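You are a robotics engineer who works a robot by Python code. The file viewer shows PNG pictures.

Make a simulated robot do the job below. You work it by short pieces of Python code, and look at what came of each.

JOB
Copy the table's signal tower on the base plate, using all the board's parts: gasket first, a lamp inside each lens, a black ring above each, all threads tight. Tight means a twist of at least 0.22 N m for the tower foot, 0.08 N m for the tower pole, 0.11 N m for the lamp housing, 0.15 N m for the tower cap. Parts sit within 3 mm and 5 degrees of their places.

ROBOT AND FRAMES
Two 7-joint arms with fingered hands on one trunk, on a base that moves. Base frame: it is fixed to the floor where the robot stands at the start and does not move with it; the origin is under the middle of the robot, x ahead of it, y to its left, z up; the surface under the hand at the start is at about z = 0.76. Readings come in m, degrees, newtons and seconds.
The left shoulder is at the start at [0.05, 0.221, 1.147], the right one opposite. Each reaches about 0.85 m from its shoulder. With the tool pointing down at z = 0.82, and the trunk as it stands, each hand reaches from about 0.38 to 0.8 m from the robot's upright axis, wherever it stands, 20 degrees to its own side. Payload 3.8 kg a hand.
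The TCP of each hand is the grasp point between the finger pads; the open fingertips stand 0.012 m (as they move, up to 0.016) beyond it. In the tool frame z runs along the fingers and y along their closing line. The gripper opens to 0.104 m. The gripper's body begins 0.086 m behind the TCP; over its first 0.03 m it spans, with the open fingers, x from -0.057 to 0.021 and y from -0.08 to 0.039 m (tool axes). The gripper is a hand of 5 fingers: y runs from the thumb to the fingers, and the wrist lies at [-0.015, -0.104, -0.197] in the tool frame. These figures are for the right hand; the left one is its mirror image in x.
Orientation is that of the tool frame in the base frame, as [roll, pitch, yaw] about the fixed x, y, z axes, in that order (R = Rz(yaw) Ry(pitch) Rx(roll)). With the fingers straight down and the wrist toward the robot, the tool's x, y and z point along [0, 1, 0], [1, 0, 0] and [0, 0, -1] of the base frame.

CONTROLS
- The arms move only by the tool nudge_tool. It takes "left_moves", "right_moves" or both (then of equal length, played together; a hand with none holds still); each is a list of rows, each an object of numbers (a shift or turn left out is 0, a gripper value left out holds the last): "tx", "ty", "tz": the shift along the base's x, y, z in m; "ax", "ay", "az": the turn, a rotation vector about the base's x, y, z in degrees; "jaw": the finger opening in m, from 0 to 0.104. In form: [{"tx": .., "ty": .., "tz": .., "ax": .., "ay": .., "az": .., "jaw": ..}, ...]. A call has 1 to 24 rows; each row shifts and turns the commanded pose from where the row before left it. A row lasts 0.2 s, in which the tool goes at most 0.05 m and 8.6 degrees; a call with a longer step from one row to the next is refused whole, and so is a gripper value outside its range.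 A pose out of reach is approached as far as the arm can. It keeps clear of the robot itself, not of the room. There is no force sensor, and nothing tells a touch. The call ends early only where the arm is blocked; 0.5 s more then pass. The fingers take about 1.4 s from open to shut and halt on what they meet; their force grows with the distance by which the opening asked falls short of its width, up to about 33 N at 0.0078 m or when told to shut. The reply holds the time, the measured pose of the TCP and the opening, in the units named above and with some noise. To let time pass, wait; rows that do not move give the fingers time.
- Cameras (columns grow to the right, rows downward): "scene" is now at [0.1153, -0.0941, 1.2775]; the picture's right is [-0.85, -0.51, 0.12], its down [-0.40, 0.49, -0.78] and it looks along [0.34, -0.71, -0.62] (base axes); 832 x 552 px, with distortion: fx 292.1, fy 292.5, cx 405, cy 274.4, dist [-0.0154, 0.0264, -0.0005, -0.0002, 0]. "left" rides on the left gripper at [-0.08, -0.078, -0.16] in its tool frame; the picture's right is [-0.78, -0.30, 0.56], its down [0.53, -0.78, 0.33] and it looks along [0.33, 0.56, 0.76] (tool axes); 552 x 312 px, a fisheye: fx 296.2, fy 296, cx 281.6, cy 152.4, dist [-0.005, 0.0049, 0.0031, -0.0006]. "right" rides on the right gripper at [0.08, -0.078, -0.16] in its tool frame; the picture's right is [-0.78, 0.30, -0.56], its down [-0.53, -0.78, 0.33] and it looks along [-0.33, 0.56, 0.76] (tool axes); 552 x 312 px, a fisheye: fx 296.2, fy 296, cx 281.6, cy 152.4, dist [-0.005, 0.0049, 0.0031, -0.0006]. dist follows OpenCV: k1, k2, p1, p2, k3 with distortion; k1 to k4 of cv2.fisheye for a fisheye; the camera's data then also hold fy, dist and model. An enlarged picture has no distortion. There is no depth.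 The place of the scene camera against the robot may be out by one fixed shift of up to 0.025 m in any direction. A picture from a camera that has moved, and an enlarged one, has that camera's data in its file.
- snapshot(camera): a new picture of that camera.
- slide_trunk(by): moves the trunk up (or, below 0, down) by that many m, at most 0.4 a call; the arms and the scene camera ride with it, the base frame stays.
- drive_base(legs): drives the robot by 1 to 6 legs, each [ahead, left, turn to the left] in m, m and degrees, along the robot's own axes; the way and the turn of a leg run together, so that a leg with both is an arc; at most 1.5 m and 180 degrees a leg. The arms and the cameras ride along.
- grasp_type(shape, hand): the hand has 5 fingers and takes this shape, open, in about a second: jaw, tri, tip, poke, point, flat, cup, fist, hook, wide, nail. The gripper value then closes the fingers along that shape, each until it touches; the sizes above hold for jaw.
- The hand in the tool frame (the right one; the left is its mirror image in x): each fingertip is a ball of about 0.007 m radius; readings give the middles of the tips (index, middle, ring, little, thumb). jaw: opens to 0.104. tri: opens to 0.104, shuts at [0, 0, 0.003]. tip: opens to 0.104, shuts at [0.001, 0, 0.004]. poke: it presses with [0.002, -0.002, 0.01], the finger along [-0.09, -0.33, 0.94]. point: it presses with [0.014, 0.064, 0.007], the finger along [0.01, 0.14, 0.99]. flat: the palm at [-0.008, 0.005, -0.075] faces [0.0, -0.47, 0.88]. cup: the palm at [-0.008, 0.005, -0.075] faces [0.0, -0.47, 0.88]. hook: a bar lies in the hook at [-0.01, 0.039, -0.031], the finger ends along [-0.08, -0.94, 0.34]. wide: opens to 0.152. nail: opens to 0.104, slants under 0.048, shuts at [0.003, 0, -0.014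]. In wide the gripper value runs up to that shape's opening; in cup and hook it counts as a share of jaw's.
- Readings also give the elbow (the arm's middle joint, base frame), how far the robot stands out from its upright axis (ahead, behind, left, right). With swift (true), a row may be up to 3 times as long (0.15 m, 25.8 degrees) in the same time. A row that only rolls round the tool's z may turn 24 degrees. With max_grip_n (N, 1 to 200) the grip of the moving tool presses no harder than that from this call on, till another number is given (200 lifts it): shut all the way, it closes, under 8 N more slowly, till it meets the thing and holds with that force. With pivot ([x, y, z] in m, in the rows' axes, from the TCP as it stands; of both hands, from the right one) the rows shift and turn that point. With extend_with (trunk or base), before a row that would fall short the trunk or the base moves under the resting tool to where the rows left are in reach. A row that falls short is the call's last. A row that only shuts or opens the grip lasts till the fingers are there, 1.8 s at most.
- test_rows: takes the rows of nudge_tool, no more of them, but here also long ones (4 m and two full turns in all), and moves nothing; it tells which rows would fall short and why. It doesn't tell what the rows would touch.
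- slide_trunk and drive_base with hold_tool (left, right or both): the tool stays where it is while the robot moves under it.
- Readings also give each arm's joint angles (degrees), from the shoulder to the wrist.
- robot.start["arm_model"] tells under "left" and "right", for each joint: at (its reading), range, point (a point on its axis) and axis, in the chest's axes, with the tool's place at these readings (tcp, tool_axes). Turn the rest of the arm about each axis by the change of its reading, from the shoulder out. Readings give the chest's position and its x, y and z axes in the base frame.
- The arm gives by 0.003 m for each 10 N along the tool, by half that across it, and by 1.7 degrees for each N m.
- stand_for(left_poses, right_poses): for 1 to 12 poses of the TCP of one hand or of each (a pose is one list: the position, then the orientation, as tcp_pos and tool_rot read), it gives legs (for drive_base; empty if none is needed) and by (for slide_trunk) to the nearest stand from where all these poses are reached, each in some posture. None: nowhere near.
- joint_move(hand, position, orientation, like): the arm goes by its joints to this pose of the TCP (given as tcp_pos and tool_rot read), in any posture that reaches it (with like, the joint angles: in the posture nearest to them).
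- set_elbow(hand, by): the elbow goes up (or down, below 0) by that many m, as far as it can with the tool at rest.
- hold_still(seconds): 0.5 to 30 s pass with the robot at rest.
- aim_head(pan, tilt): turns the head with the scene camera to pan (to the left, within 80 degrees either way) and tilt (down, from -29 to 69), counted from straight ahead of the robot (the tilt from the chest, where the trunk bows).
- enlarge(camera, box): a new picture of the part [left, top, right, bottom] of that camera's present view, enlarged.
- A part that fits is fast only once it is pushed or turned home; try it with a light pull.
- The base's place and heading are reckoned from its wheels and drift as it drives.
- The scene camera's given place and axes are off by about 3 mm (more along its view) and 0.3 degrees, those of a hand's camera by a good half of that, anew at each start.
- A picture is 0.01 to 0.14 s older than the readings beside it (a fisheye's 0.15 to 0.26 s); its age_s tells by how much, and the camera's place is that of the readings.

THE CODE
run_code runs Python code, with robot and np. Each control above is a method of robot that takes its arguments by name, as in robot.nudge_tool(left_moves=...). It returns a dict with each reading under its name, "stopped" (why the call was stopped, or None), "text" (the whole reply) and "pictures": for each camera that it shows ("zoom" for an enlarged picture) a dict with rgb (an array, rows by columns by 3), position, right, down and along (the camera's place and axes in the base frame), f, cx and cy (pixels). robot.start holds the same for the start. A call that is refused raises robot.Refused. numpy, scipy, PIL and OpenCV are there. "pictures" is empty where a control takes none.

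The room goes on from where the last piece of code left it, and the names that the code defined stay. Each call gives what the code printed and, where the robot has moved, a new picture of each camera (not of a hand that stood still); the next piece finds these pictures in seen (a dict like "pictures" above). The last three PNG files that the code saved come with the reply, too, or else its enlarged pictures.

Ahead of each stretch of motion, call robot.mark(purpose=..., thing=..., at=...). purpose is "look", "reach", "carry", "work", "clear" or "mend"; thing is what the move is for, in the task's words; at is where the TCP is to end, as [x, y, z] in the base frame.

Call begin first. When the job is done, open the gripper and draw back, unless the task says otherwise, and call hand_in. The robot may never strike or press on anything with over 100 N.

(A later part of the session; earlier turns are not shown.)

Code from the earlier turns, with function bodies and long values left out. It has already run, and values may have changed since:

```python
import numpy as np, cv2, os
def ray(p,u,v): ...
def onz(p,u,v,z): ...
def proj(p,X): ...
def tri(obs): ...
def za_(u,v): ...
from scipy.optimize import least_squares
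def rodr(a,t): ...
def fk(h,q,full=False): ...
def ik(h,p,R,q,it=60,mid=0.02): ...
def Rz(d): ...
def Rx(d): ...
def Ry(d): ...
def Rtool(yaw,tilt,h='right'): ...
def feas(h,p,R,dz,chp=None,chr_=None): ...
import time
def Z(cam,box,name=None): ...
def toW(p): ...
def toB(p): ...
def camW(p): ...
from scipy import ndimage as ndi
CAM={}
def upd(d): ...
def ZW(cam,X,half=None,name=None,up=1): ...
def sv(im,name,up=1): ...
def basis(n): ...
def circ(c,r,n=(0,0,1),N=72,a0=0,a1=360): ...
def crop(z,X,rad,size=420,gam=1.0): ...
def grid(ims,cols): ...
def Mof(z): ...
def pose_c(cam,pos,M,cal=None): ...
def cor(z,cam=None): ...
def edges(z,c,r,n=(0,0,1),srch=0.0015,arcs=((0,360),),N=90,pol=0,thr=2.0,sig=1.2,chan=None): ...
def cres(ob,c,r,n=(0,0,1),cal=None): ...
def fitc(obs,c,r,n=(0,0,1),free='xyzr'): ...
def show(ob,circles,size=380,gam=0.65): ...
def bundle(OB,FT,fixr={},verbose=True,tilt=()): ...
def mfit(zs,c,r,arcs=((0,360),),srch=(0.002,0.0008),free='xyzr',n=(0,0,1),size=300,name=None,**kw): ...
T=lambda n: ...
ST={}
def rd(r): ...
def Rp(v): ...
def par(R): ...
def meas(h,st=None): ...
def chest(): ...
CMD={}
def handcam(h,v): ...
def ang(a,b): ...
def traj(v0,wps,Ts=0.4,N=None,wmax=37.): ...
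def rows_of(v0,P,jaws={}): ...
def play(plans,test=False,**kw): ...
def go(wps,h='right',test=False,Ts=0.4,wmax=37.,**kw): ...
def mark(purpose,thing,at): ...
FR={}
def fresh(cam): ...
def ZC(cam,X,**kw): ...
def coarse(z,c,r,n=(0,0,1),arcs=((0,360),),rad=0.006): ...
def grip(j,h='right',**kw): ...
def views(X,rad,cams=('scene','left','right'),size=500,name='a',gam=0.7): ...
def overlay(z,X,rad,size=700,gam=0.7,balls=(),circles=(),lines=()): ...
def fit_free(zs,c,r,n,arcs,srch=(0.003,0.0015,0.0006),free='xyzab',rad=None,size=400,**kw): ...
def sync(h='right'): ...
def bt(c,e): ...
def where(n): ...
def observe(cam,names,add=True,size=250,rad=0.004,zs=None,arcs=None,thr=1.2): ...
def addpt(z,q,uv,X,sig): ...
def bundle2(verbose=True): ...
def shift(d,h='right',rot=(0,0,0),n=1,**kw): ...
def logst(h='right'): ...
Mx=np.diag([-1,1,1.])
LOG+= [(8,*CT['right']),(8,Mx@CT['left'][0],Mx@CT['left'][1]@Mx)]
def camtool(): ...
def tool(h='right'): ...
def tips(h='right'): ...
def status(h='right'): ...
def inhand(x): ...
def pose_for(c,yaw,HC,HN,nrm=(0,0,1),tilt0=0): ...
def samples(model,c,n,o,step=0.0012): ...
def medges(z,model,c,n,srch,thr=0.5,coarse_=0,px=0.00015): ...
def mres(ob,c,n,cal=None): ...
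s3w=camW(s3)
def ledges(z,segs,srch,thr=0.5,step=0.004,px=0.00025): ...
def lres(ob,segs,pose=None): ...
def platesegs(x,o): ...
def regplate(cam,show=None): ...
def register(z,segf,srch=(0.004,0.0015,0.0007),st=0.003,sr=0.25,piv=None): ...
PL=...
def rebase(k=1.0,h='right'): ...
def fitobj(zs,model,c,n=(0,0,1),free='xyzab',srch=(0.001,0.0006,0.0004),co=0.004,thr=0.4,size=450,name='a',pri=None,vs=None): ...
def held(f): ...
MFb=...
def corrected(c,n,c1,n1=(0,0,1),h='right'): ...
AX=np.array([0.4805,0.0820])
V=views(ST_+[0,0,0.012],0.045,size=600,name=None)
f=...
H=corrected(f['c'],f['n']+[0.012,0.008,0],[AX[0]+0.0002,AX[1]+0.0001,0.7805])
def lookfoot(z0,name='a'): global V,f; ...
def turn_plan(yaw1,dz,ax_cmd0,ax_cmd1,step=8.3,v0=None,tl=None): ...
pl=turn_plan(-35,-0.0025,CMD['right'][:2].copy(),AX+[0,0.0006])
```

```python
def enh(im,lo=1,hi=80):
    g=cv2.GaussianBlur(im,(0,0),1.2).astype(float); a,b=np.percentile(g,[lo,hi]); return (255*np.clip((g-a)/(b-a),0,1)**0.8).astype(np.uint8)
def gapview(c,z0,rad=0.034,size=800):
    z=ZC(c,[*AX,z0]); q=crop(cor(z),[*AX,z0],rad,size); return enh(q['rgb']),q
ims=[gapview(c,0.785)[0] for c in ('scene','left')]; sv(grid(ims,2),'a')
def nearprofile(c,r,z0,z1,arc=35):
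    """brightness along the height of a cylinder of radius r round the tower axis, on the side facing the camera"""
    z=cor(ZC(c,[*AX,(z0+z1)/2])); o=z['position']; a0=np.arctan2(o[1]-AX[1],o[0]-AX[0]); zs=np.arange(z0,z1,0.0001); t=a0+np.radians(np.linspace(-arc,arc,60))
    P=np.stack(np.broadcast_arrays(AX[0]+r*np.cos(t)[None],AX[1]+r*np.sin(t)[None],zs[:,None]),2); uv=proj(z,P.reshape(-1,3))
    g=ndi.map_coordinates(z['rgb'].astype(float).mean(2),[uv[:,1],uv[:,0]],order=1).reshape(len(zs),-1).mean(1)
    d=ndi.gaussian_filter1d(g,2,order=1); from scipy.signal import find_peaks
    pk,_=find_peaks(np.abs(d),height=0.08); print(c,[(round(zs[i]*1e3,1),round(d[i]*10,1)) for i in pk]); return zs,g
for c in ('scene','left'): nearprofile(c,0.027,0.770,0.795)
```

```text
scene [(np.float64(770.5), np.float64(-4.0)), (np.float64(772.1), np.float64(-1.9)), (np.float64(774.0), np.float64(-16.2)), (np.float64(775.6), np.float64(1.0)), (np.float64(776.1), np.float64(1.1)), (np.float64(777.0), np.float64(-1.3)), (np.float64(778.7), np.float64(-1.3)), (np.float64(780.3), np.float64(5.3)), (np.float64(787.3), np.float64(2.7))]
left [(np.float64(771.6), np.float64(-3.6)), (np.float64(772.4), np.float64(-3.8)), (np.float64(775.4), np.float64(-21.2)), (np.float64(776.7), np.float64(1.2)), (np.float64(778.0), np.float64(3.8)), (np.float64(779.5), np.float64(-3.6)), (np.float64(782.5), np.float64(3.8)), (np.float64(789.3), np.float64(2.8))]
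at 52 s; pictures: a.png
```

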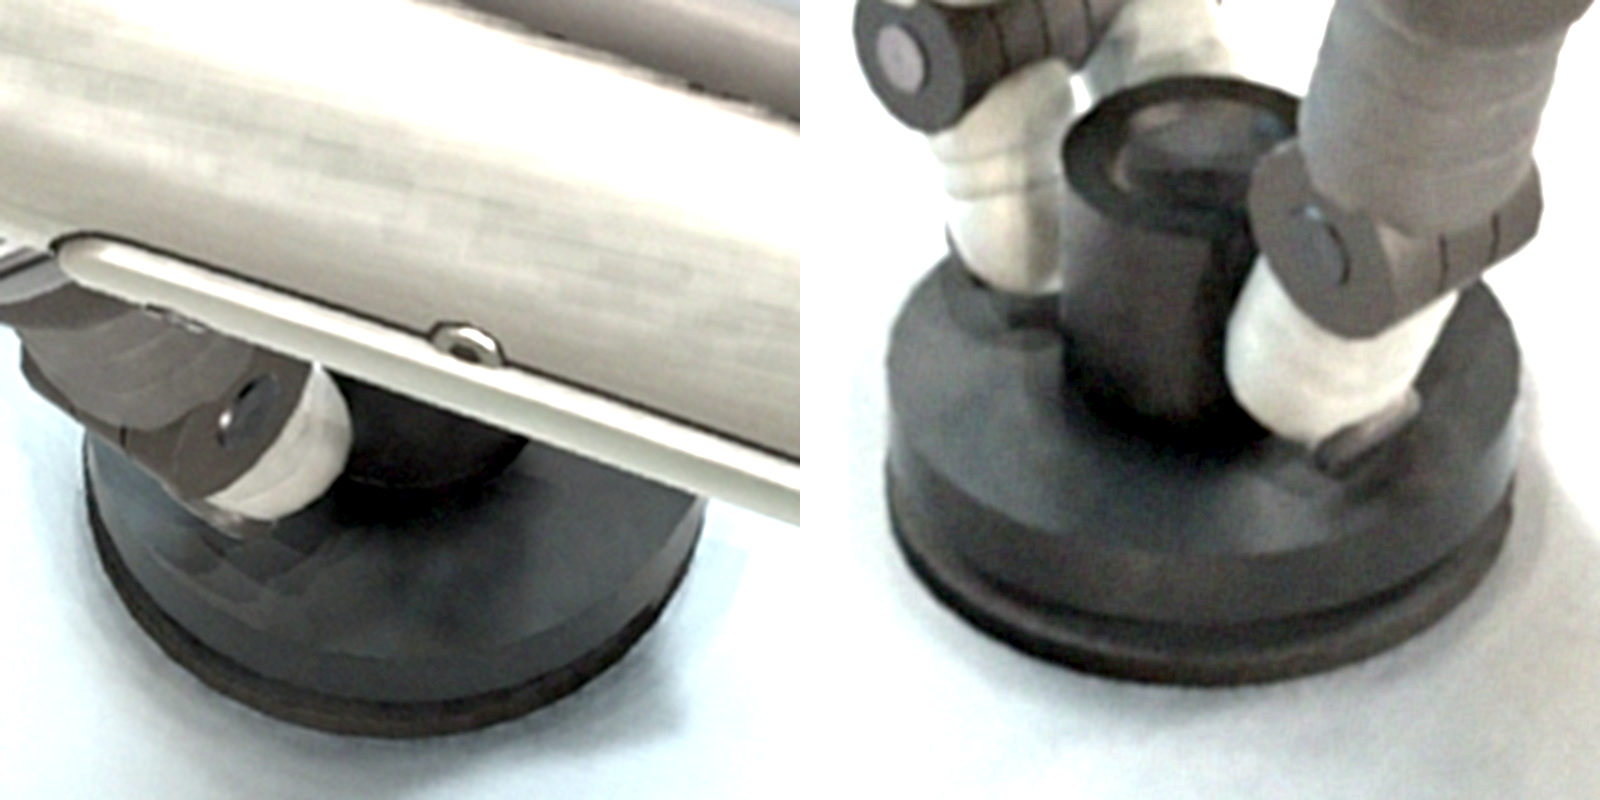

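```python
def cxy(yaw): return AX+np.array([0,0.0006])+max(0,(yaw-55)/85)*np.array([-0.0015,0.003])
def spin(yaw1,z1,step,tl=(0,0),xy=None):
    xy=xy or cxy; v=CMD['right'][:6].copy(); D=yaw1-v[3]; n=int(np.ceil(abs(D)/step))+1
    w=np.ones(n); w[0]=w[-1]=0.5; s=np.cumsum(w)/w.sum(); e0=v[:2]-xy(v[3])
    return np.array([np.r_[xy(v[3]+D*k)+e0*max(0,1-3*k),v[2]+(z1-v[2])*k,v[3]+D*k,v[4:]+(np.array(tl)-v[4:])*min(1,2*k)] for k in s])
def regrip(yaw0,z,op,F,step=15,tl=(0,0),xy=None):
    v=CMD['right'][:6].copy(); P=spin(yaw0,z,step,tl,xy); P=np.vstack([v,P,P[-1]])
    rows=rows_of(v,P,{}); rows[0]={'jaw':op}; rows[-1]={'jaw':0.0}
    r=rd(robot.nudge_tool(right_moves=rows,swift=True,max_grip_n=F)); CMD['right'][:6]=P[-1]; status()
    if r['stopped']: print(r['text'])
    print(np.array(ST['right_fingertips'])[[0,1,4]])
def turn(yaw1,dz,F,step=8.3,xy=None,tl=None,**kw):
    P=spin(yaw1,CMD['right'][2]+dz,step,tl=CMD['right'][4:6].copy() if tl is None else tl,xy=xy); r=play({'right':(P,{})},max_grip_n=F,**kw)
    print(np.array(ST['right_fingertips'])[[0,1,4]]); return r
def nearprofile(c,r,z0,z1,arc=35,thr=0.15,az=0,ax=None):
    ax=AX if ax is None else ax
    z=cor(ZC(c,[*ax,(z0+z1)/2])); o=z['position']; a0=np.arctan2(o[1]-ax[1],o[0]-ax[0])+np.radians(az); zs=np.arange(z0,z1,0.0001); t=a0+np.radians(np.linspace(-arc,arc,60))
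    P=np.stack(np.broadcast_arrays(ax[0]+r*np.cos(t)[None],ax[1]+r*np.sin(t)[None],zs[:,None]),2); uv=proj(z,P.reshape(-1,3))
    g=ndi.map_coordinates(z['rgb'].astype(float).mean(2),[uv[:,1],uv[:,0]],order=1).reshape(len(zs),-1).mean(1)
    d=ndi.gaussian_filter1d(g,2,order=1); from scipy.signal import find_peaks
    pk,_=find_peaks(np.abs(d),height=thr); print(c,' '.join(f'{zs[i]*1e3:.1f}({d[i]*10:+.0f})' for i in pk)); return zs,g
def footgap():
    for c in ('scene','left'): nearprofile(c,0.027,0.770,0.795)
    sv(grid([gapview(c,0.785,size=600)[0] for c in ('scene','left','right')],3),'a')
mark('work','tower foot',[*AX,0.80])
regrip(135,0.8015,0.036,12)
footgap()
turn(-35,-0.002,12)
footgap()
```

```text
right t 57.1 pos [0.4794 0.0827 0.8009] par [134.96  -0.16   0.31] err mm [ 0.3 -2.8 -0.6] deg [-0.11 -0.33 -0.04] gap 0.0167 q [ 80   3 -85  51 110 -81 -92] stopped: None
[[ 0.0088  0.014   0.004 ]
 [-0.0092  0.0131  0.004 ]
 [-0.0003 -0.017   0.0023]]
scene 770.6(-2) 774.2(-37) 777.8(-2) 779.2(-3) 780.3(+7) 787.3(+9)
left 772.0(-4) 772.9(-4) 775.2(-23) 778.0(+5) 779.4(-5) 782.2(+5) 789.2(+13) 792.8(-2)
right t 61.9 pos [0.4793 0.0805 0.7996] par [-35.12  -0.29  -0.01] err mm [-1.2 -2.1  0.1] deg [-0.24  0.16 -0.12] gap 0.0156 q [  72    0  -88   82   30 -104  112] stopped: None
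[[ 0.0082  0.0127  0.0036]
 [-0.0091  0.0127  0.004 ]
 [-0.0012 -0.0179  0.0025]]
scene 770.9(-4) 771.9(-4) 774.1(-18) 777.3(-2) 779.7(+5)
left 770.8(-4) 771.1(-4) 774.3(-14) 776.3(+2) 778.7(-3) 780.5(+2) 787.3(+2)
at 62 s; pictures: scene, right, a.png
```

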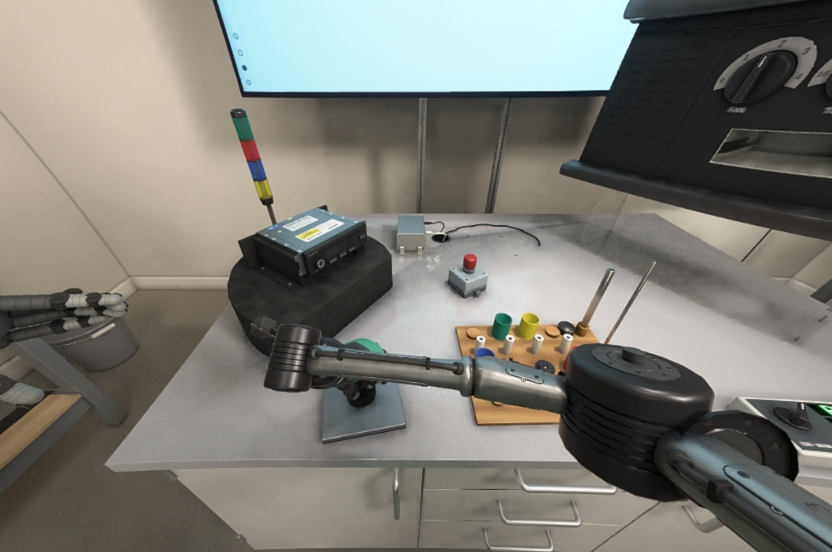

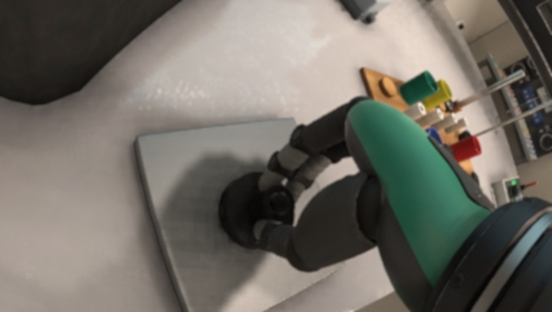

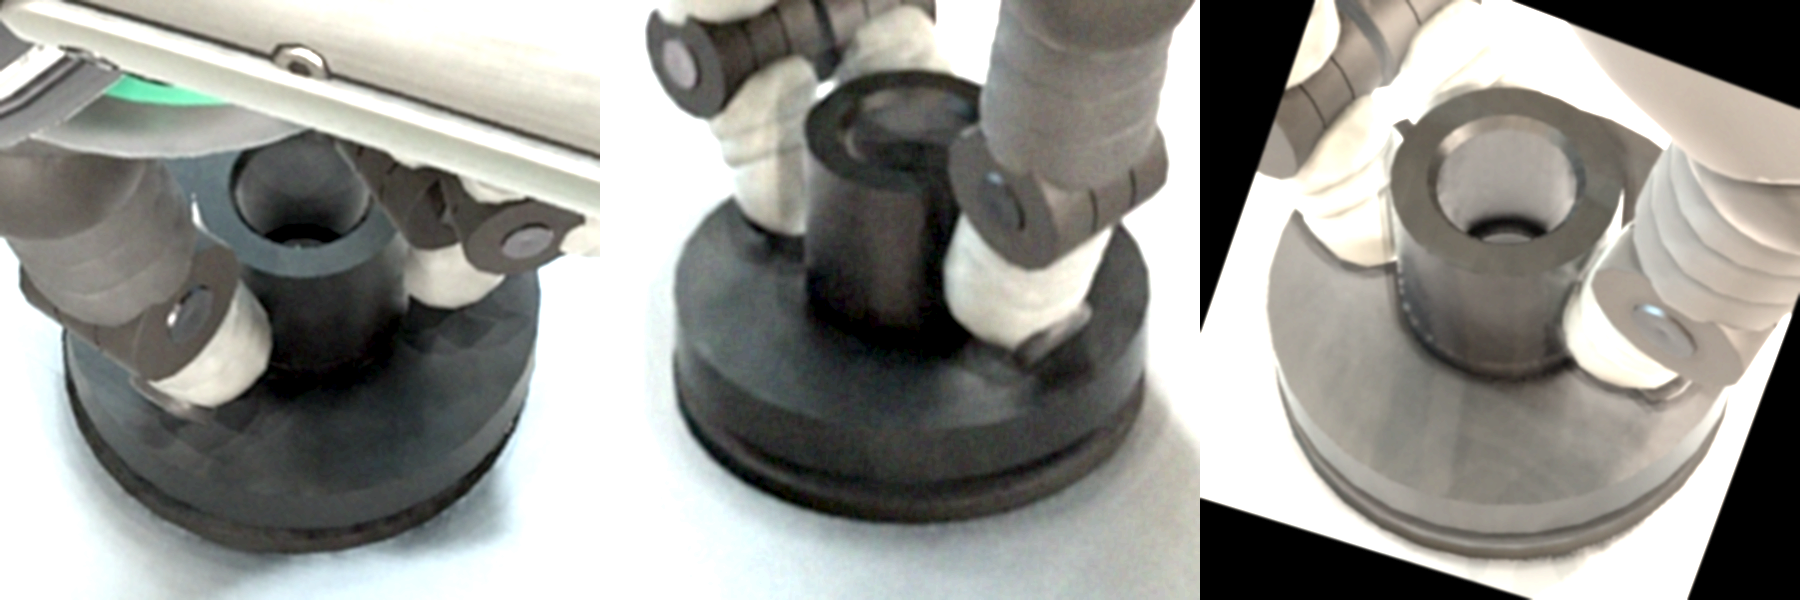

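```python
zb=0.7797
for k in range(3):
    regrip(138,zb+0.022,0.036,12,step=18)
    turn(-40,-0.0008,12,step=15,swift=True); zb-=0.00074
    for c in ('scene','left'): nearprofile(c,0.027,0.770,0.795)
footgap(); regplate('left'); 
z=ZC('scene',[*PL[:2],0.77],half=50); _,im=register(z,lambda o:platesegs(PL,o),srch=(0.002,0.0007),st=0.003,sr=0.3,piv=np.r_[AX,0.77]); sv(im,'b')
```

```text
right t 67.0 pos [0.4812 0.0847 0.8002] par [137.85  -0.38   0.01] err mm [ 2.2 -0.8 -1.5] deg [ 0.28 -0.26 -0.15] gap 0.0154 q [ 80   1 -85  47 111 -83 -96] stopped: None
[[ 0.0076  0.0143  0.0047]
 [-0.0094  0.0118  0.0027]
 [-0.0005 -0.0172  0.0034]]
right t 70.1 pos [0.4814 0.0802 0.8006] par [-39.84   0.45  -0.16] err mm [ 0.9 -2.4 -0.3] deg [ 0.24 -0.41  0.16] gap 0.0127 q [  74   -1  -90   80   34 -105  118] stopped: None
[[ 0.009   0.0131  0.0048]
 [-0.0079  0.0122  0.004 ]
 [-0.0019 -0.0179  0.0024]]
scene 770.5(-3) 771.1(-4) 774.1(-13) 777.3(-4) 779.0(+4)
left 771.3(-3) 775.0(-10) 787.1(+2) 787.7(+2)
right t 75.5 pos [0.4795 0.0851 0.8001] par [137.91   0.03  -0.  ] err mm [ 0.5 -0.4 -0.9] deg [-0.02  0.02 -0.09] gap 0.0154 q [ 82   0 -89  47 115 -82 -97] stopped: None
[[ 0.009   0.0131  0.0048]
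 [-0.0091  0.0111  0.004 ]
 [ 0.0006 -0.0193  0.0028]]
right t 78.5 pos [0.4812 0.0784 0.7993] par [-40.06  -0.3    0.23] err mm [ 0.7 -4.2 -0.9] deg [-0.08  0.37 -0.06] gap 0.0157 q [  76   -1  -92   79   37 -104  119] stopped: None
[[ 0.0075  0.0119  0.0039]
 [-0.0081  0.0108  0.0032]
 [ 0.0006 -0.0193  0.0028]]
scene 771.2(-5) 773.9(-8) 777.2(-4) 778.3(+4)
left 770.5(-3) 772.2(-3) 774.3(-11) 777.0(+2) 778.1(-4) 779.7(+4) 786.5(+3)
right t 83.2 pos [0.4808 0.0839 0.7971] par [138.04  -0.1    0.25] err mm [ 1.8 -1.6 -3.2] deg [-0.1  -0.26  0.04] gap 0.0177 q [ 82   1 -91  47 116 -81 -97] stopped: None
[[ 0.0093  0.0152  0.0041]
 [-0.0079  0.0144  0.0038]
 [ 0.0004 -0.0186  0.0029]]
right t 86.6 pos [0.4797 0.0795 0.798 ] par [-39.78  -0.09  -0.11] err mm [-0.8 -3.1 -1.4] deg [-0.14 -0.02  0.22] gap 0.0163 q [  79   -2  -95   79   41 -102  121] stopped: None
[[ 0.0092  0.0127  0.0024]
 [-0.0083  0.0123  0.0022]
 [-0.0016 -0.0177  0.0026]]
scene 770.5(-4) 773.7(-5) 777.2(-5) 778.4(+2)
left 771.2(-4) 772.9(-13) 775.1(+2) 776.1(-4) 777.2(+2) 784.3(+4) 794.6(+4)
scene 770.4(-4) 772.3(-3) 773.7(-5) 777.2(-6) 778.4(+3)
left 770.4(-3) 771.3(-4) 772.9(-13) 775.1(+2) 776.1(-5) 777.3(+3) 784.3(+4) 794.6(+4)
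reg left [-0.2   0.17  0.26] [-0.059 -0.001 -0.048] n [34 31 32 23] res 0.12
reg scene [ 0.87  0.66 -1.33] [ 0.051 -0.142 -0.068] n [19 27 34 25] res 0.03
at 87 s; pictures: scene, right, a.png, b.png
```

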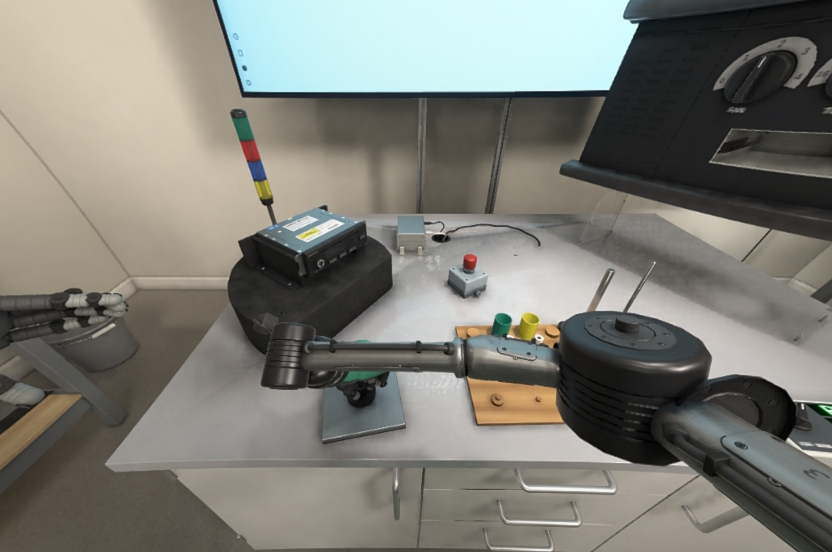

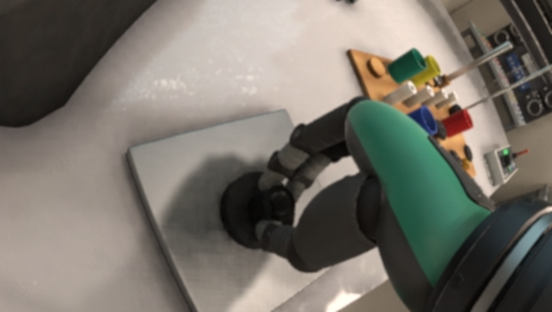

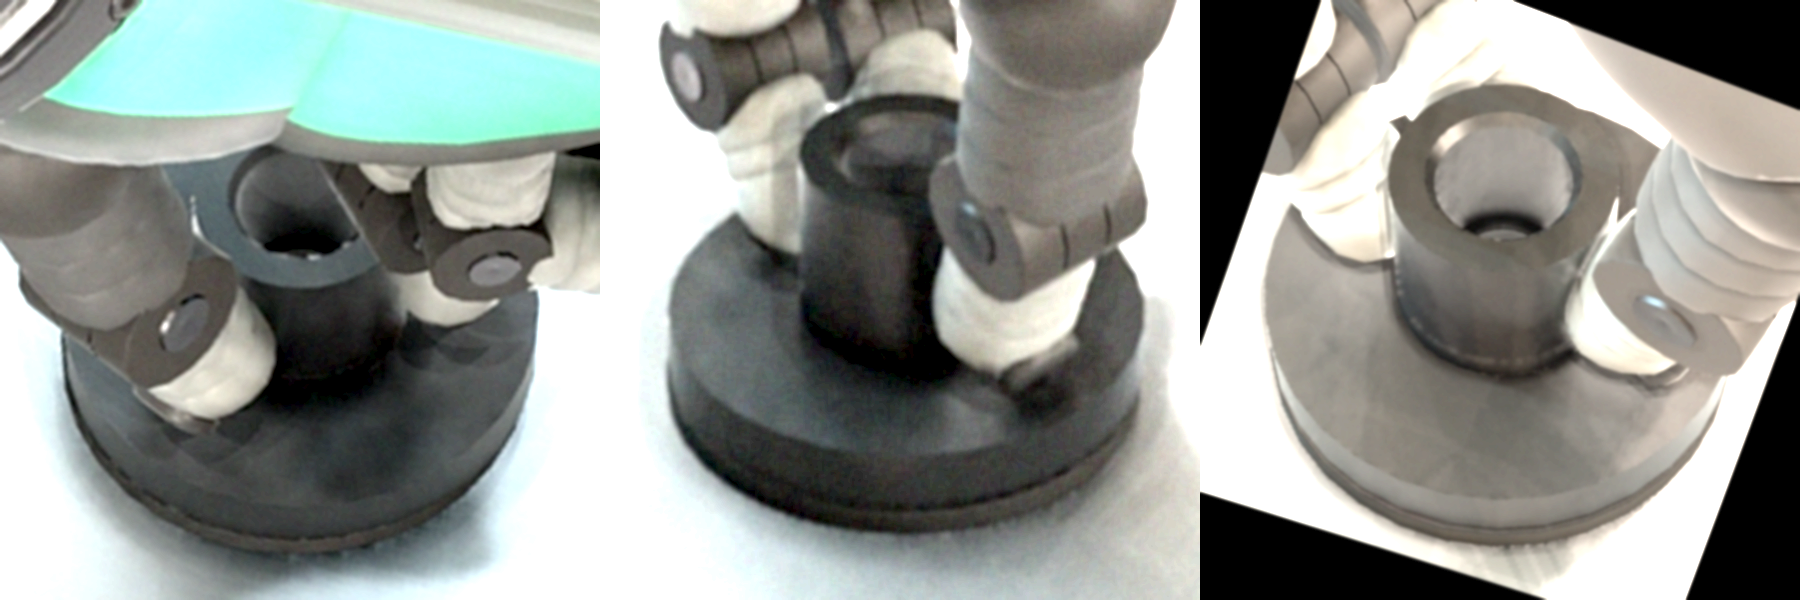

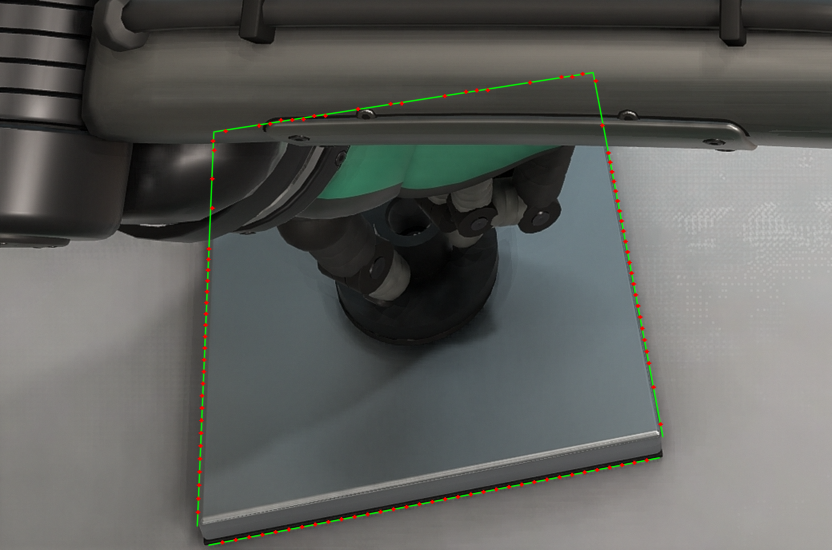

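```python
regrip(138,0.8012,0.036,12,step=18)
footgap()
turn(-40,-0.0006,12,step=15,swift=True)
footgap()
```

```text
right t 91.5 pos [0.4806 0.0841 0.7977] par [137.97  -0.03   0.05] err mm [ 1.6 -1.5 -3.5] deg [-0.01 -0.06 -0.03] gap 0.0176 q [ 82   0 -91  47 116 -81 -97] stopped: None
[[ 0.0085  0.014   0.0041]
 [-0.0088  0.0132  0.0021]
 [ 0.0001 -0.0182  0.0036]]
scene 771.6(-2) 774.4(-35) 777.3(-6) 778.5(+3) 784.7(+9)
left 771.0(-4) 772.4(-5) 774.2(-10) 778.0(-2) 779.5(+2) 785.7(+9) 793.0(-2) 794.7(+2)
right t 94.7 pos [0.4795 0.0807 0.7998] par [-40.21  -0.2    0.1 ] err mm [-1.  -1.9 -0.8] deg [-0.08  0.21 -0.21] gap 0.0168 q [  79   -2  -95   79   40 -103  122] stopped: None
[[ 0.0088  0.0129  0.0032]
 [-0.0089  0.0111  0.0025]
 [-0.0014 -0.0177  0.0018]]
scene 770.8(-5) 773.8(-5) 776.9(-6) 778.1(+3)
left 771.1(-4) 772.7(-4) 774.7(-10) 776.7(+2) 778.6(-2) 785.7(+3) 793.0(-2)
at 95 s; pictures: scene, a.png
```

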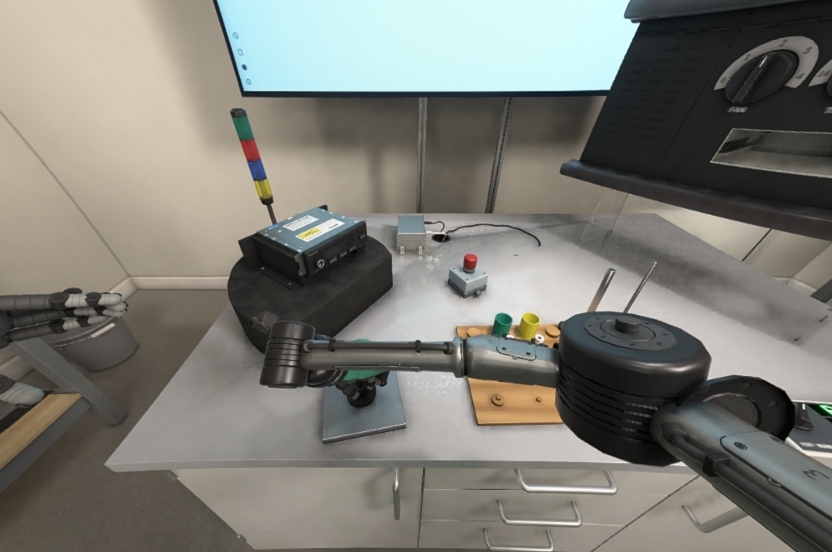

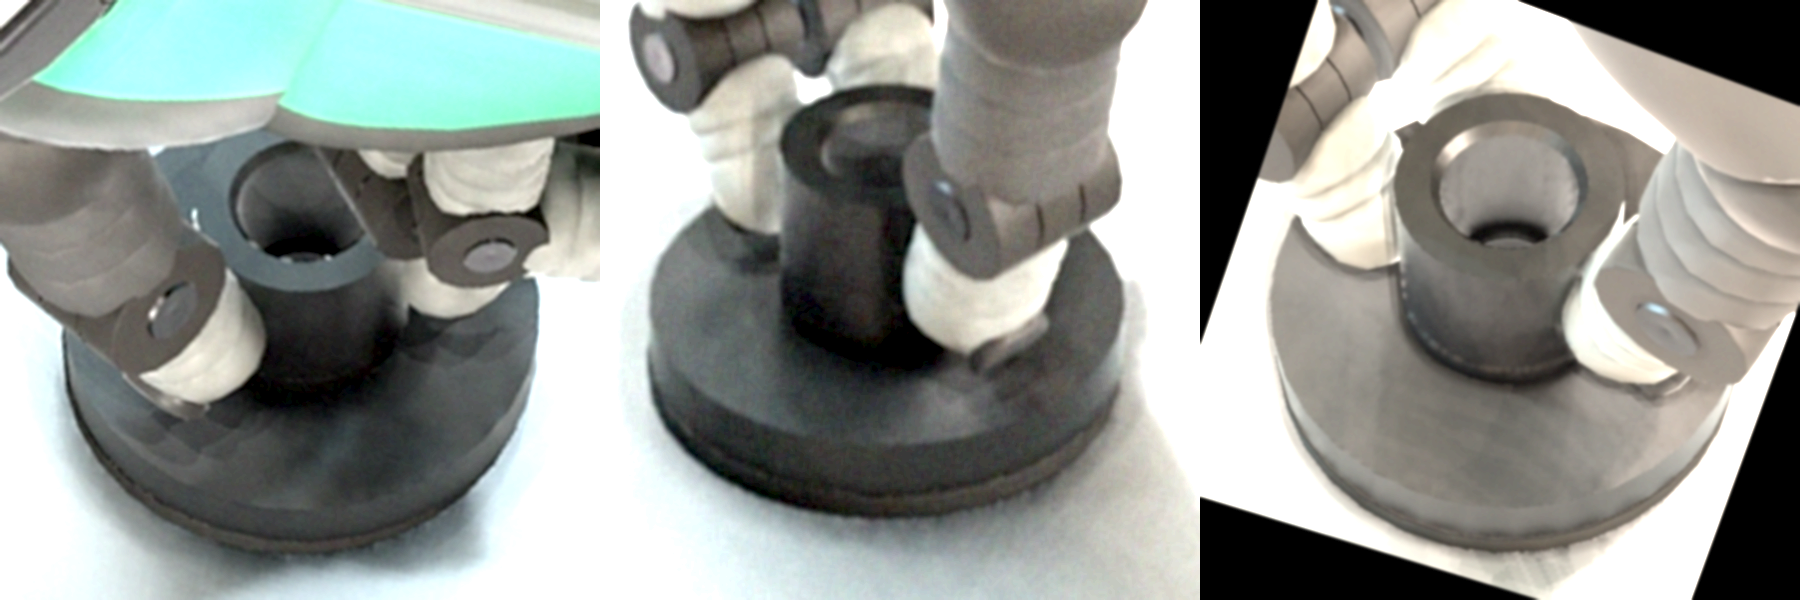

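```python
print(camtool()); 
LOG=[l for l in LOG if l[0]<53]; CTOOL=camtool(); print(CTOOL)
def tool(h='right'):
    c=fresh(h); t,M=CTOOL
    if h=='left': t,M=Mx@t,Mx@M@Mx
    R=Mof(c)@M.T; return c['position']-R@t,R
def settle(s=0.9):
    time.sleep(s); FR.clear()
settle(); status()
def topview(cam,c,rad,px=0.0001,navg=6):
    acc=0; n=int(2*rad/px); g=(np.arange(n)-(n-1)/2)*px
    P=np.stack(np.broadcast_arrays(c[0]-g[:,None],c[1]-g[None,:],c[2]),2).reshape(-1,3)
    for k in range(navg):
        fresh(cam); z=cor(ZC(cam,c,half=max(44,296*rad*1.1/np.linalg.norm(c-CAM[cam]['position'])))); uv=proj(z,P).astype(np.float32)
        acc=acc+cv2.remap(z['rgb'].astype(np.float32).mean(2),uv[:,0].reshape(n,n),uv[:,1].reshape(n,n),cv2.INTER_CUBIC)/navg
    return acc
def hp(a,s1=1.5,s2=12,k=60): return np.clip(128+k*(ndi.gaussian_filter(a,s1)-ndi.gaussian_filter(a,s2)),0,255).astype(np.uint8)
t=time.time(); tv=topview('right',np.r_[AX,0.7838],0.03); ts=topview('scene',np.r_[AX,0.7838],0.03); print(time.time()-t)
sv(np.hstack([hp(tv),hp(ts)]),'a',1.3)
for c in ('scene','left'): nearprofile(c,0.027,0.770,0.795)
```

```text
(array([ 0.0801, -0.0777, -0.1599]), array([[-0.776 , -0.5349, -0.3342],
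       [ 0.296 , -0.7767,  0.556 ],
       [-0.557 ,  0.3325,  0.761 ]]))
(array([ 0.0803, -0.0778, -0.1599]), array([[-0.7761, -0.5348, -0.3342],
       [ 0.2959, -0.7768,  0.5559],
       [-0.5569,  0.3325,  0.7611]]))
right t 94.7 pos [0.4795 0.0805 0.7998] par [-40.2  -0.2   0.1] err mm [-1.  -2.1 -0.8] deg [-0.09  0.21 -0.2 ] gap 0.0168 q [  79   -2  -95   79   40 -103  122] stopped: None
6.446992635726929
scene 770.5(-5) 771.0(-5) 773.8(-5) 776.9(-5) 778.2(+3)
left 770.7(-4) 772.7(-4) 774.7(-9) 776.8(+2) 778.6(-2) 785.7(+3) 794.1(-2)
at 95 s; pictures: a.png
```

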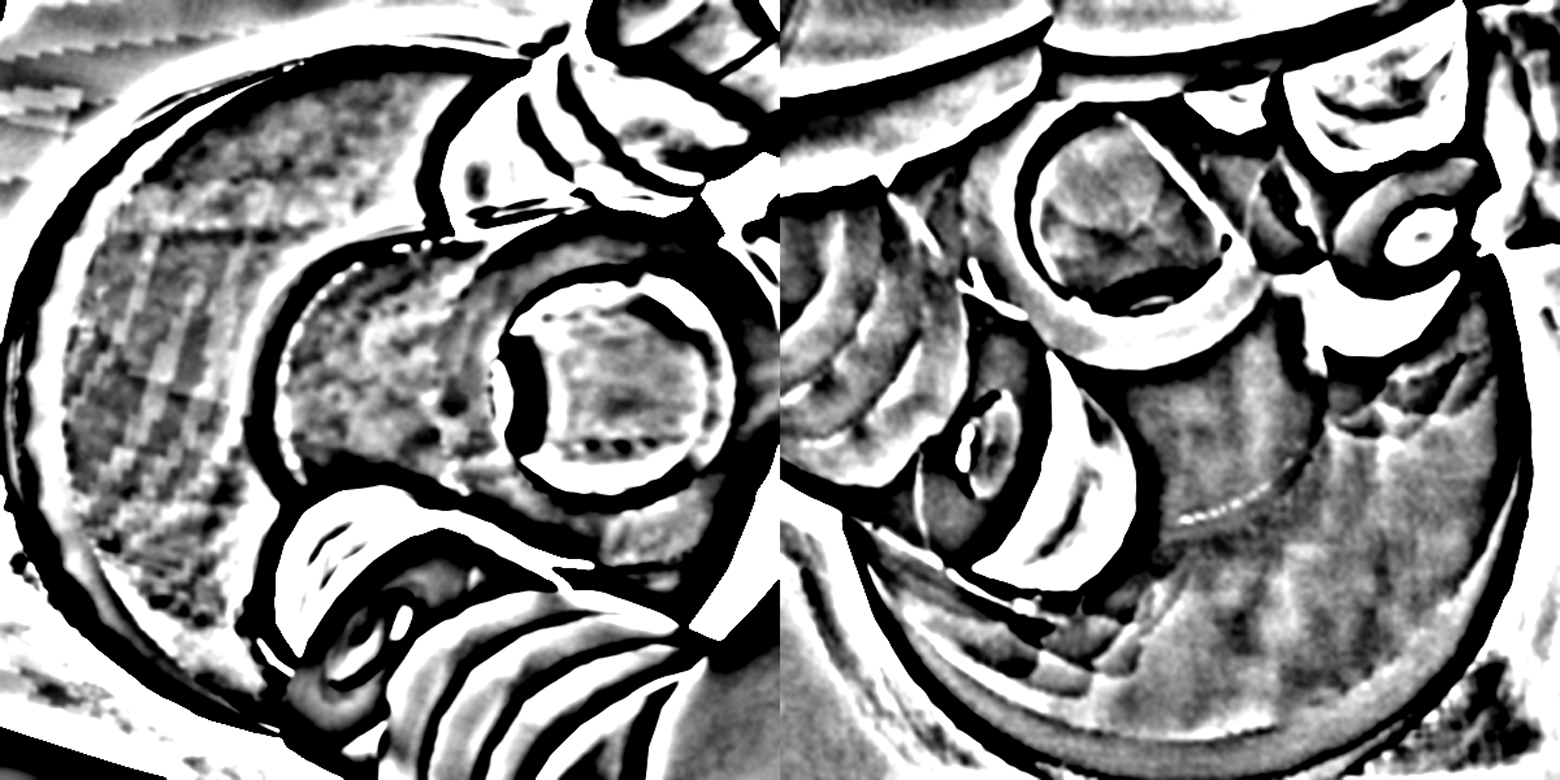

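```python
def plate_now(cam='scene'):
    z=ZC(cam,[*PL[:2],0.77],half=52 if cam=='scene' else 62); x=PL.copy()
    for s_ in (0.003,0.001,0.0006):
        ob=ledges(z,platesegs(x,z['position']),s_)
        def f(v):
            y=x.copy(); y[:3]=v; return lres(ob,platesegs(y,z['position']))*1e3
        x[:3]=least_squares(f,x[:3],loss='cauchy',f_scale=max(0.2,s_*300),x_scale=[1e-3,1e-3,1]).x
    print('plate',((x[:2]-PL[:2])*1e3).round(2),round(x[2]-PL[2],2),'n',len(ob['I']),'res',np.median(np.abs(f(x[:3]))).round(2)); return x
# the plate's own size, from the scene camera
z=s3w
for s_ in (0.001,0.0006):
    ob=ledges(z,platesegs(PL,z['position']),s_); pr=np.array([*AX,10.5,0.7737,0.760,0.0695,0.070]); sgp=np.array([.0002,.0002,5,.0005,.0005,.0005,.0005])
    PL=least_squares(lambda x:np.r_[lres(ob,platesegs(x,ob['pos']))*1e3,0.5*(x-pr)/sgp],PL,loss='soft_l1',f_scale=0.3,x_scale=sgp).x
print(PL); plate_now()
regrip(138,0.8012,0.036,16,step=18); plate_now()
for y in (70,45,20):
    turn(y,-0.0001,16,step=9,swift=True); x=plate_now()
    nearprofile('scene',0.027,0.770,0.795)
    if abs(x[2]-PL[2])>1.5: break
footgap()
```

```text
[ 0.4804  0.0818 10.4873  0.7725  0.76    0.0701  0.07  ]
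plate [ 0.09 -0.04] 0.04 n 110 res 0.06
right t 99.9 pos [0.4797 0.0825 0.7984] par [138.01  -0.05   0.17] err mm [ 0.7 -3.  -2.8] deg [-0.08 -0.16  0.01] gap 0.0166 q [ 83   1 -93  47 119 -80 -98] stopped: None
[[ 0.0089  0.0147  0.0038]
 [-0.0098  0.014   0.004 ]
 [ 0.0005 -0.0163  0.0032]]
plate [0.1  0.04] 0.03 n 119 res 0.03
right t 102.1 pos [0.4815 0.0811 0.7989] par [70.1  -0.06 -0.09] err mm [ 1.2 -2.  -2.2] deg [ 0.06 -0.09  0.1 ] gap 0.0139 q [  94   21 -110   90   86  -31    1] stopped: None
[[ 0.0104  0.0141  0.0042]
 [-0.0081  0.0119  0.0044]
 [-0.0023 -0.0153  0.0017]]
plate [ 0.33 -1.33] 0.07 n 118 res 0.05
scene 770.8(-2) 772.0(-2) 774.0(-7) 776.8(-8) 778.1(+3)
right t 103.3 pos [0.4823 0.0786 0.7981] par [45.33 -0.    0.06] err mm [ 1.8 -4.  -2.9] deg [-0.05  0.04  0.33] gap 0.0145 q [  94   21 -110   98   53  -41   51] stopped: None
[[ 0.0091  0.0157  0.0035]
 [-0.0082  0.011   0.0032]
 [-0.0023 -0.0153  0.0017]]
plate [ 0.15 -0.12] 0.01 n 113 res 0.06
scene 771.0(-2) 772.1(-2) 774.1(-6) 776.8(-7) 778.1(+2)
right t 104.5 pos [0.485  0.074  0.7979] par [20.16 -0.57  0.04] err mm [ 4.5 -8.6 -3. ] deg [-0.55 -0.16  0.16] gap 0.0123 q [  90   18 -106   99   40  -61   80] stopped: None
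[[ 0.0079  0.0135  0.0031]
 [-0.009   0.0058  0.0018]
 [-0.0026 -0.0132  0.0016]]
plate [ 0.94 -0.54] -0.76 n 82 res 0.2
scene 771.6(-3) 774.4(-9) 776.9(-7) 778.3(+2) 784.0(+4)
scene 771.8(-2) 774.3(-9) 776.9(-7) 778.5(+2) 784.0(+4)
left 771.6(-3) 772.4(-3) 773.9(-4) 775.3(-11) 777.6(+2) 778.6(-3) 780.0(+2) 785.6(+4)
at 104 s; pictures: scene, right, a.png
```

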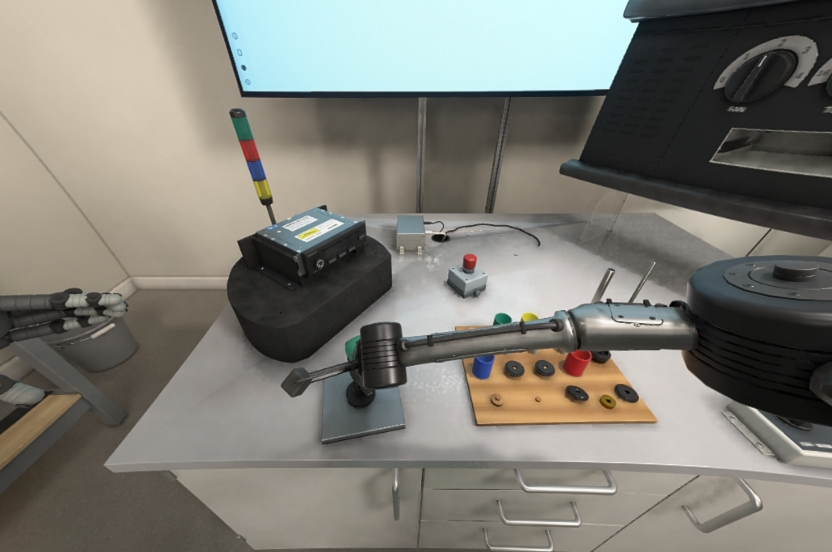

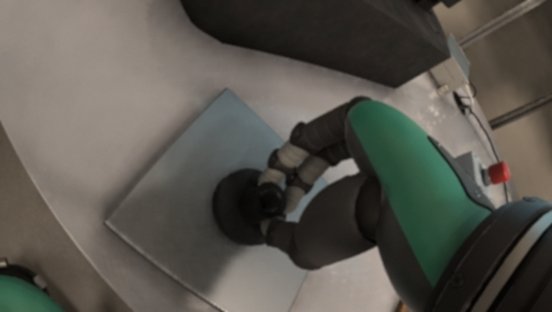

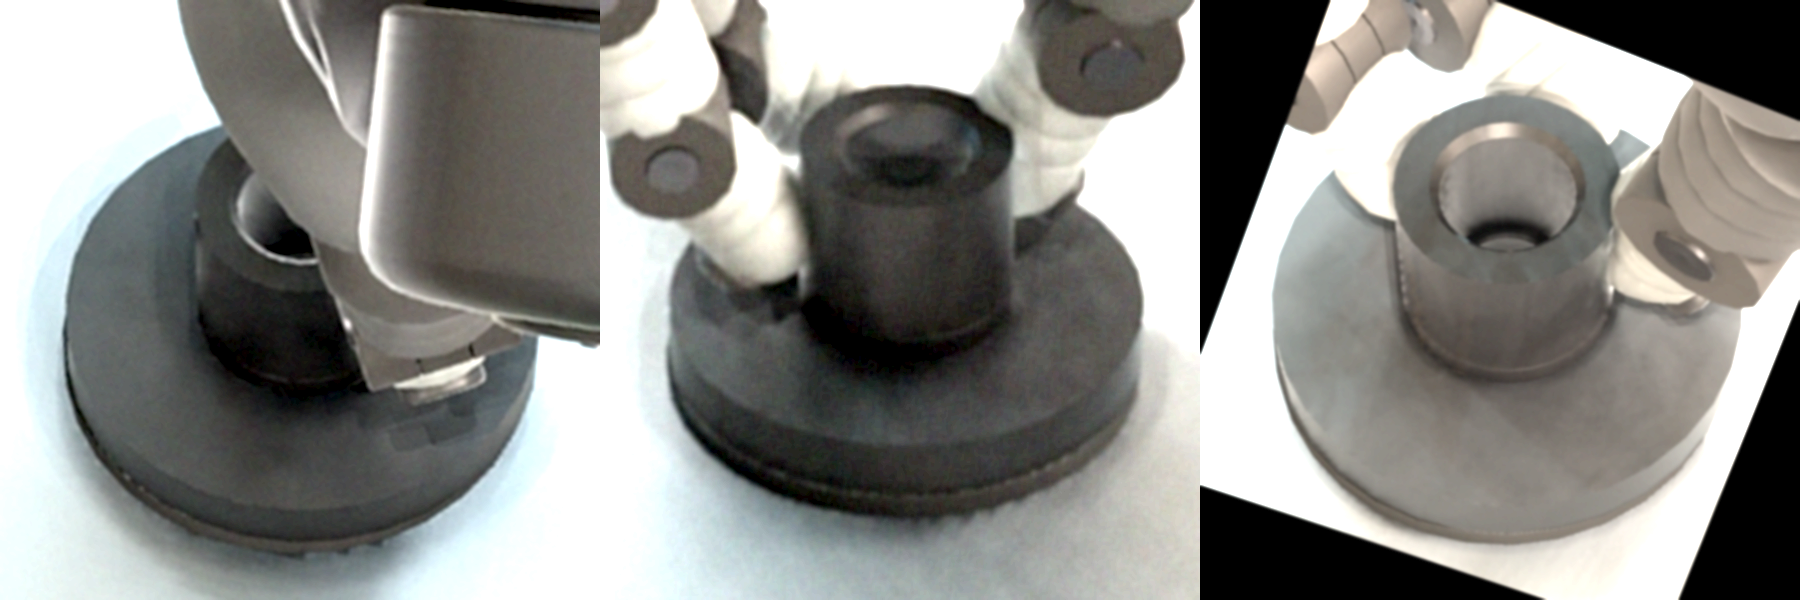

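```python
print(ST['text']); settle(); status(); plate_now()
grip(0.04,max_grip_n=16); print(ST['text']); settle(); status(); plate_now()
footgap()
```

```text
time: 104.5
left_tcp_pos: [0.2288, -0.3436, 1.0042]
left_tool_rot: [151.4, 64.1, 78.0]
left_finger_gap: 0.104
left_shape: jaw
left_fingertips: [[-0.0059, 0.0579, 0.004], [0.0112, 0.0588, 0.004], [0.0272, 0.0604, 0.0004], [0.0431, 0.0568, -0.0188], [0.0002, -0.0598, 0.0021]]
left_joint angles: [118.7, 113.4, -120.7, 104.3, 163.1, -51.7, -27.2]
left_elbow: [-0.2249, -0.3164, 1.0992]
right_tcp_pos: [0.3704, -0.6252, 0.7985]
right_tool_rot: [180.0, 0.6, 122.4]
right_finger_gap: 0.0123
right_shape: tri
right_fingertips: [[0.0079, 0.0135, 0.0031], [-0.009, 0.0058, 0.0018], [-0.0246, -0.0044, -0.066], [-0.036, -0.0052, -0.0711], [-0.0026, -0.0132, 0.0016]]
right_joint angles: [89.9, 17.5, -106.5, 99.1, 40.4, -61.4, 79.6]
right_elbow: [0.2946, -1.0034, 1.0966]
right joints allow a turn about the tool's z of: [110.0, -40.0]
trunk travel left (down, up): [-0.225, 0.231]
robot x, y, heading: [-0.0877, -0.8012, 12.3]
stands out: [0.538, 0.375, 0.615, 0.358]
chest position: [-0.079, -0.7982, 1.1539]
chest axes: [[0.9674, 0.2107, -0.1404], [-0.2126, 0.9771, 0.0011], [0.1374, 0.0288, 0.9901]]
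head pan, tilt: [-0.1, 28.0]
right t 104.5 pos [0.485  0.074  0.7979] par [20.16 -0.57  0.04] err mm [ 4.5 -8.6 -3. ] deg [-0.55 -0.16  0.16] gap 0.0123 q [  90   18 -106   99   40  -61   80] stopped: None
plate [ 0.96 -0.56] -0.76 n 80 res 0.18
right t 106.1 pos [0.4824 0.0792 0.7985] par [19.84 -0.15  0.21] err mm [ 1.9 -3.4 -2.4] deg [-0.21  0.14 -0.16] gap 0.0395 q [  90   17 -106   99   41  -62   80] stopped: None
[[ 0.008   0.0269  0.0039]
 [-0.0089  0.0267  0.0042]
 [-0.0001 -0.0282  0.0028]]
time: 106.1
left_tcp_pos: [0.23, -0.3439, 1.0024]
left_tool_rot: [151.3, 64.1, 77.9]
left_finger_gap: 0.104
left_shape: jaw
left_fingertips: [[-0.0059, 0.0579, 0.004], [0.0112, 0.0588, 0.004], [0.0272, 0.0604, 0.0004], [0.0431, 0.0568, -0.0188], [0.0002, -0.0598, 0.0021]]
left_joint angles: [118.7, 113.4, -120.7, 104.3, 163.1, -51.7, -27.2]
left_elbow: [-0.2245, -0.3181, 1.1004]
right_tcp_pos: [0.368, -0.6197, 0.7975]
right_tool_rot: [-179.8, 0.2, 122.1]
right_finger_gap: 0.0395
right_shape: tri
right_fingertips: [[0.008, 0.0269, 0.0039], [-0.0089, 0.0267, 0.0042], [-0.0253, -0.0065, -0.0566], [-0.0371, -0.008, -0.0626], [-0.0001, -0.0282, 0.0028]]
right_joint angles: [89.7, 17.0, -106.2, 98.9, 40.6, -61.6, 80.1]
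right_elbow: [0.2953, -1.0038, 1.0967]
right joints allow a turn about the tool's z of: [110.0, -40.0]
trunk travel left (down, up): [-0.225, 0.231]
robot x, y, heading: [-0.0877, -0.8011, 12.3]
stands out: [0.549, 0.375, 0.617, 0.358]
chest position: [-0.0784, -0.7961, 1.1517]
chest axes: [[0.9674, 0.2109, -0.1404], [-0.213, 0.977, -0.0002], [0.1371, 0.0301, 0.9901]]
head pan, tilt: [-0.1, 28.0]
right t 106.1 pos [0.4824 0.0792 0.7985] par [19.84 -0.15  0.21] err mm [ 1.9 -3.4 -2.4] deg [-0.21  0.14 -0.16] gap 0.0395 q [  90   17 -106   99   41  -62   80] stopped: None
plate [ 0.83 -0.57] -1.04 n 82 res 0.19
scene 770.4(-2) 771.6(-3) 774.6(-15) 776.9(-8) 778.3(+9) 779.4(+4) 780.9(-2) 782.3(+8) 784.0(+5) 786.9(-16) 794.2(+3)
left 770.9(-2) 774.4(-9) 776.8(+2) 778.3(-2) 780.0(+2) 784.5(+2)
at 106 s; pictures: scene, right, a.png
```

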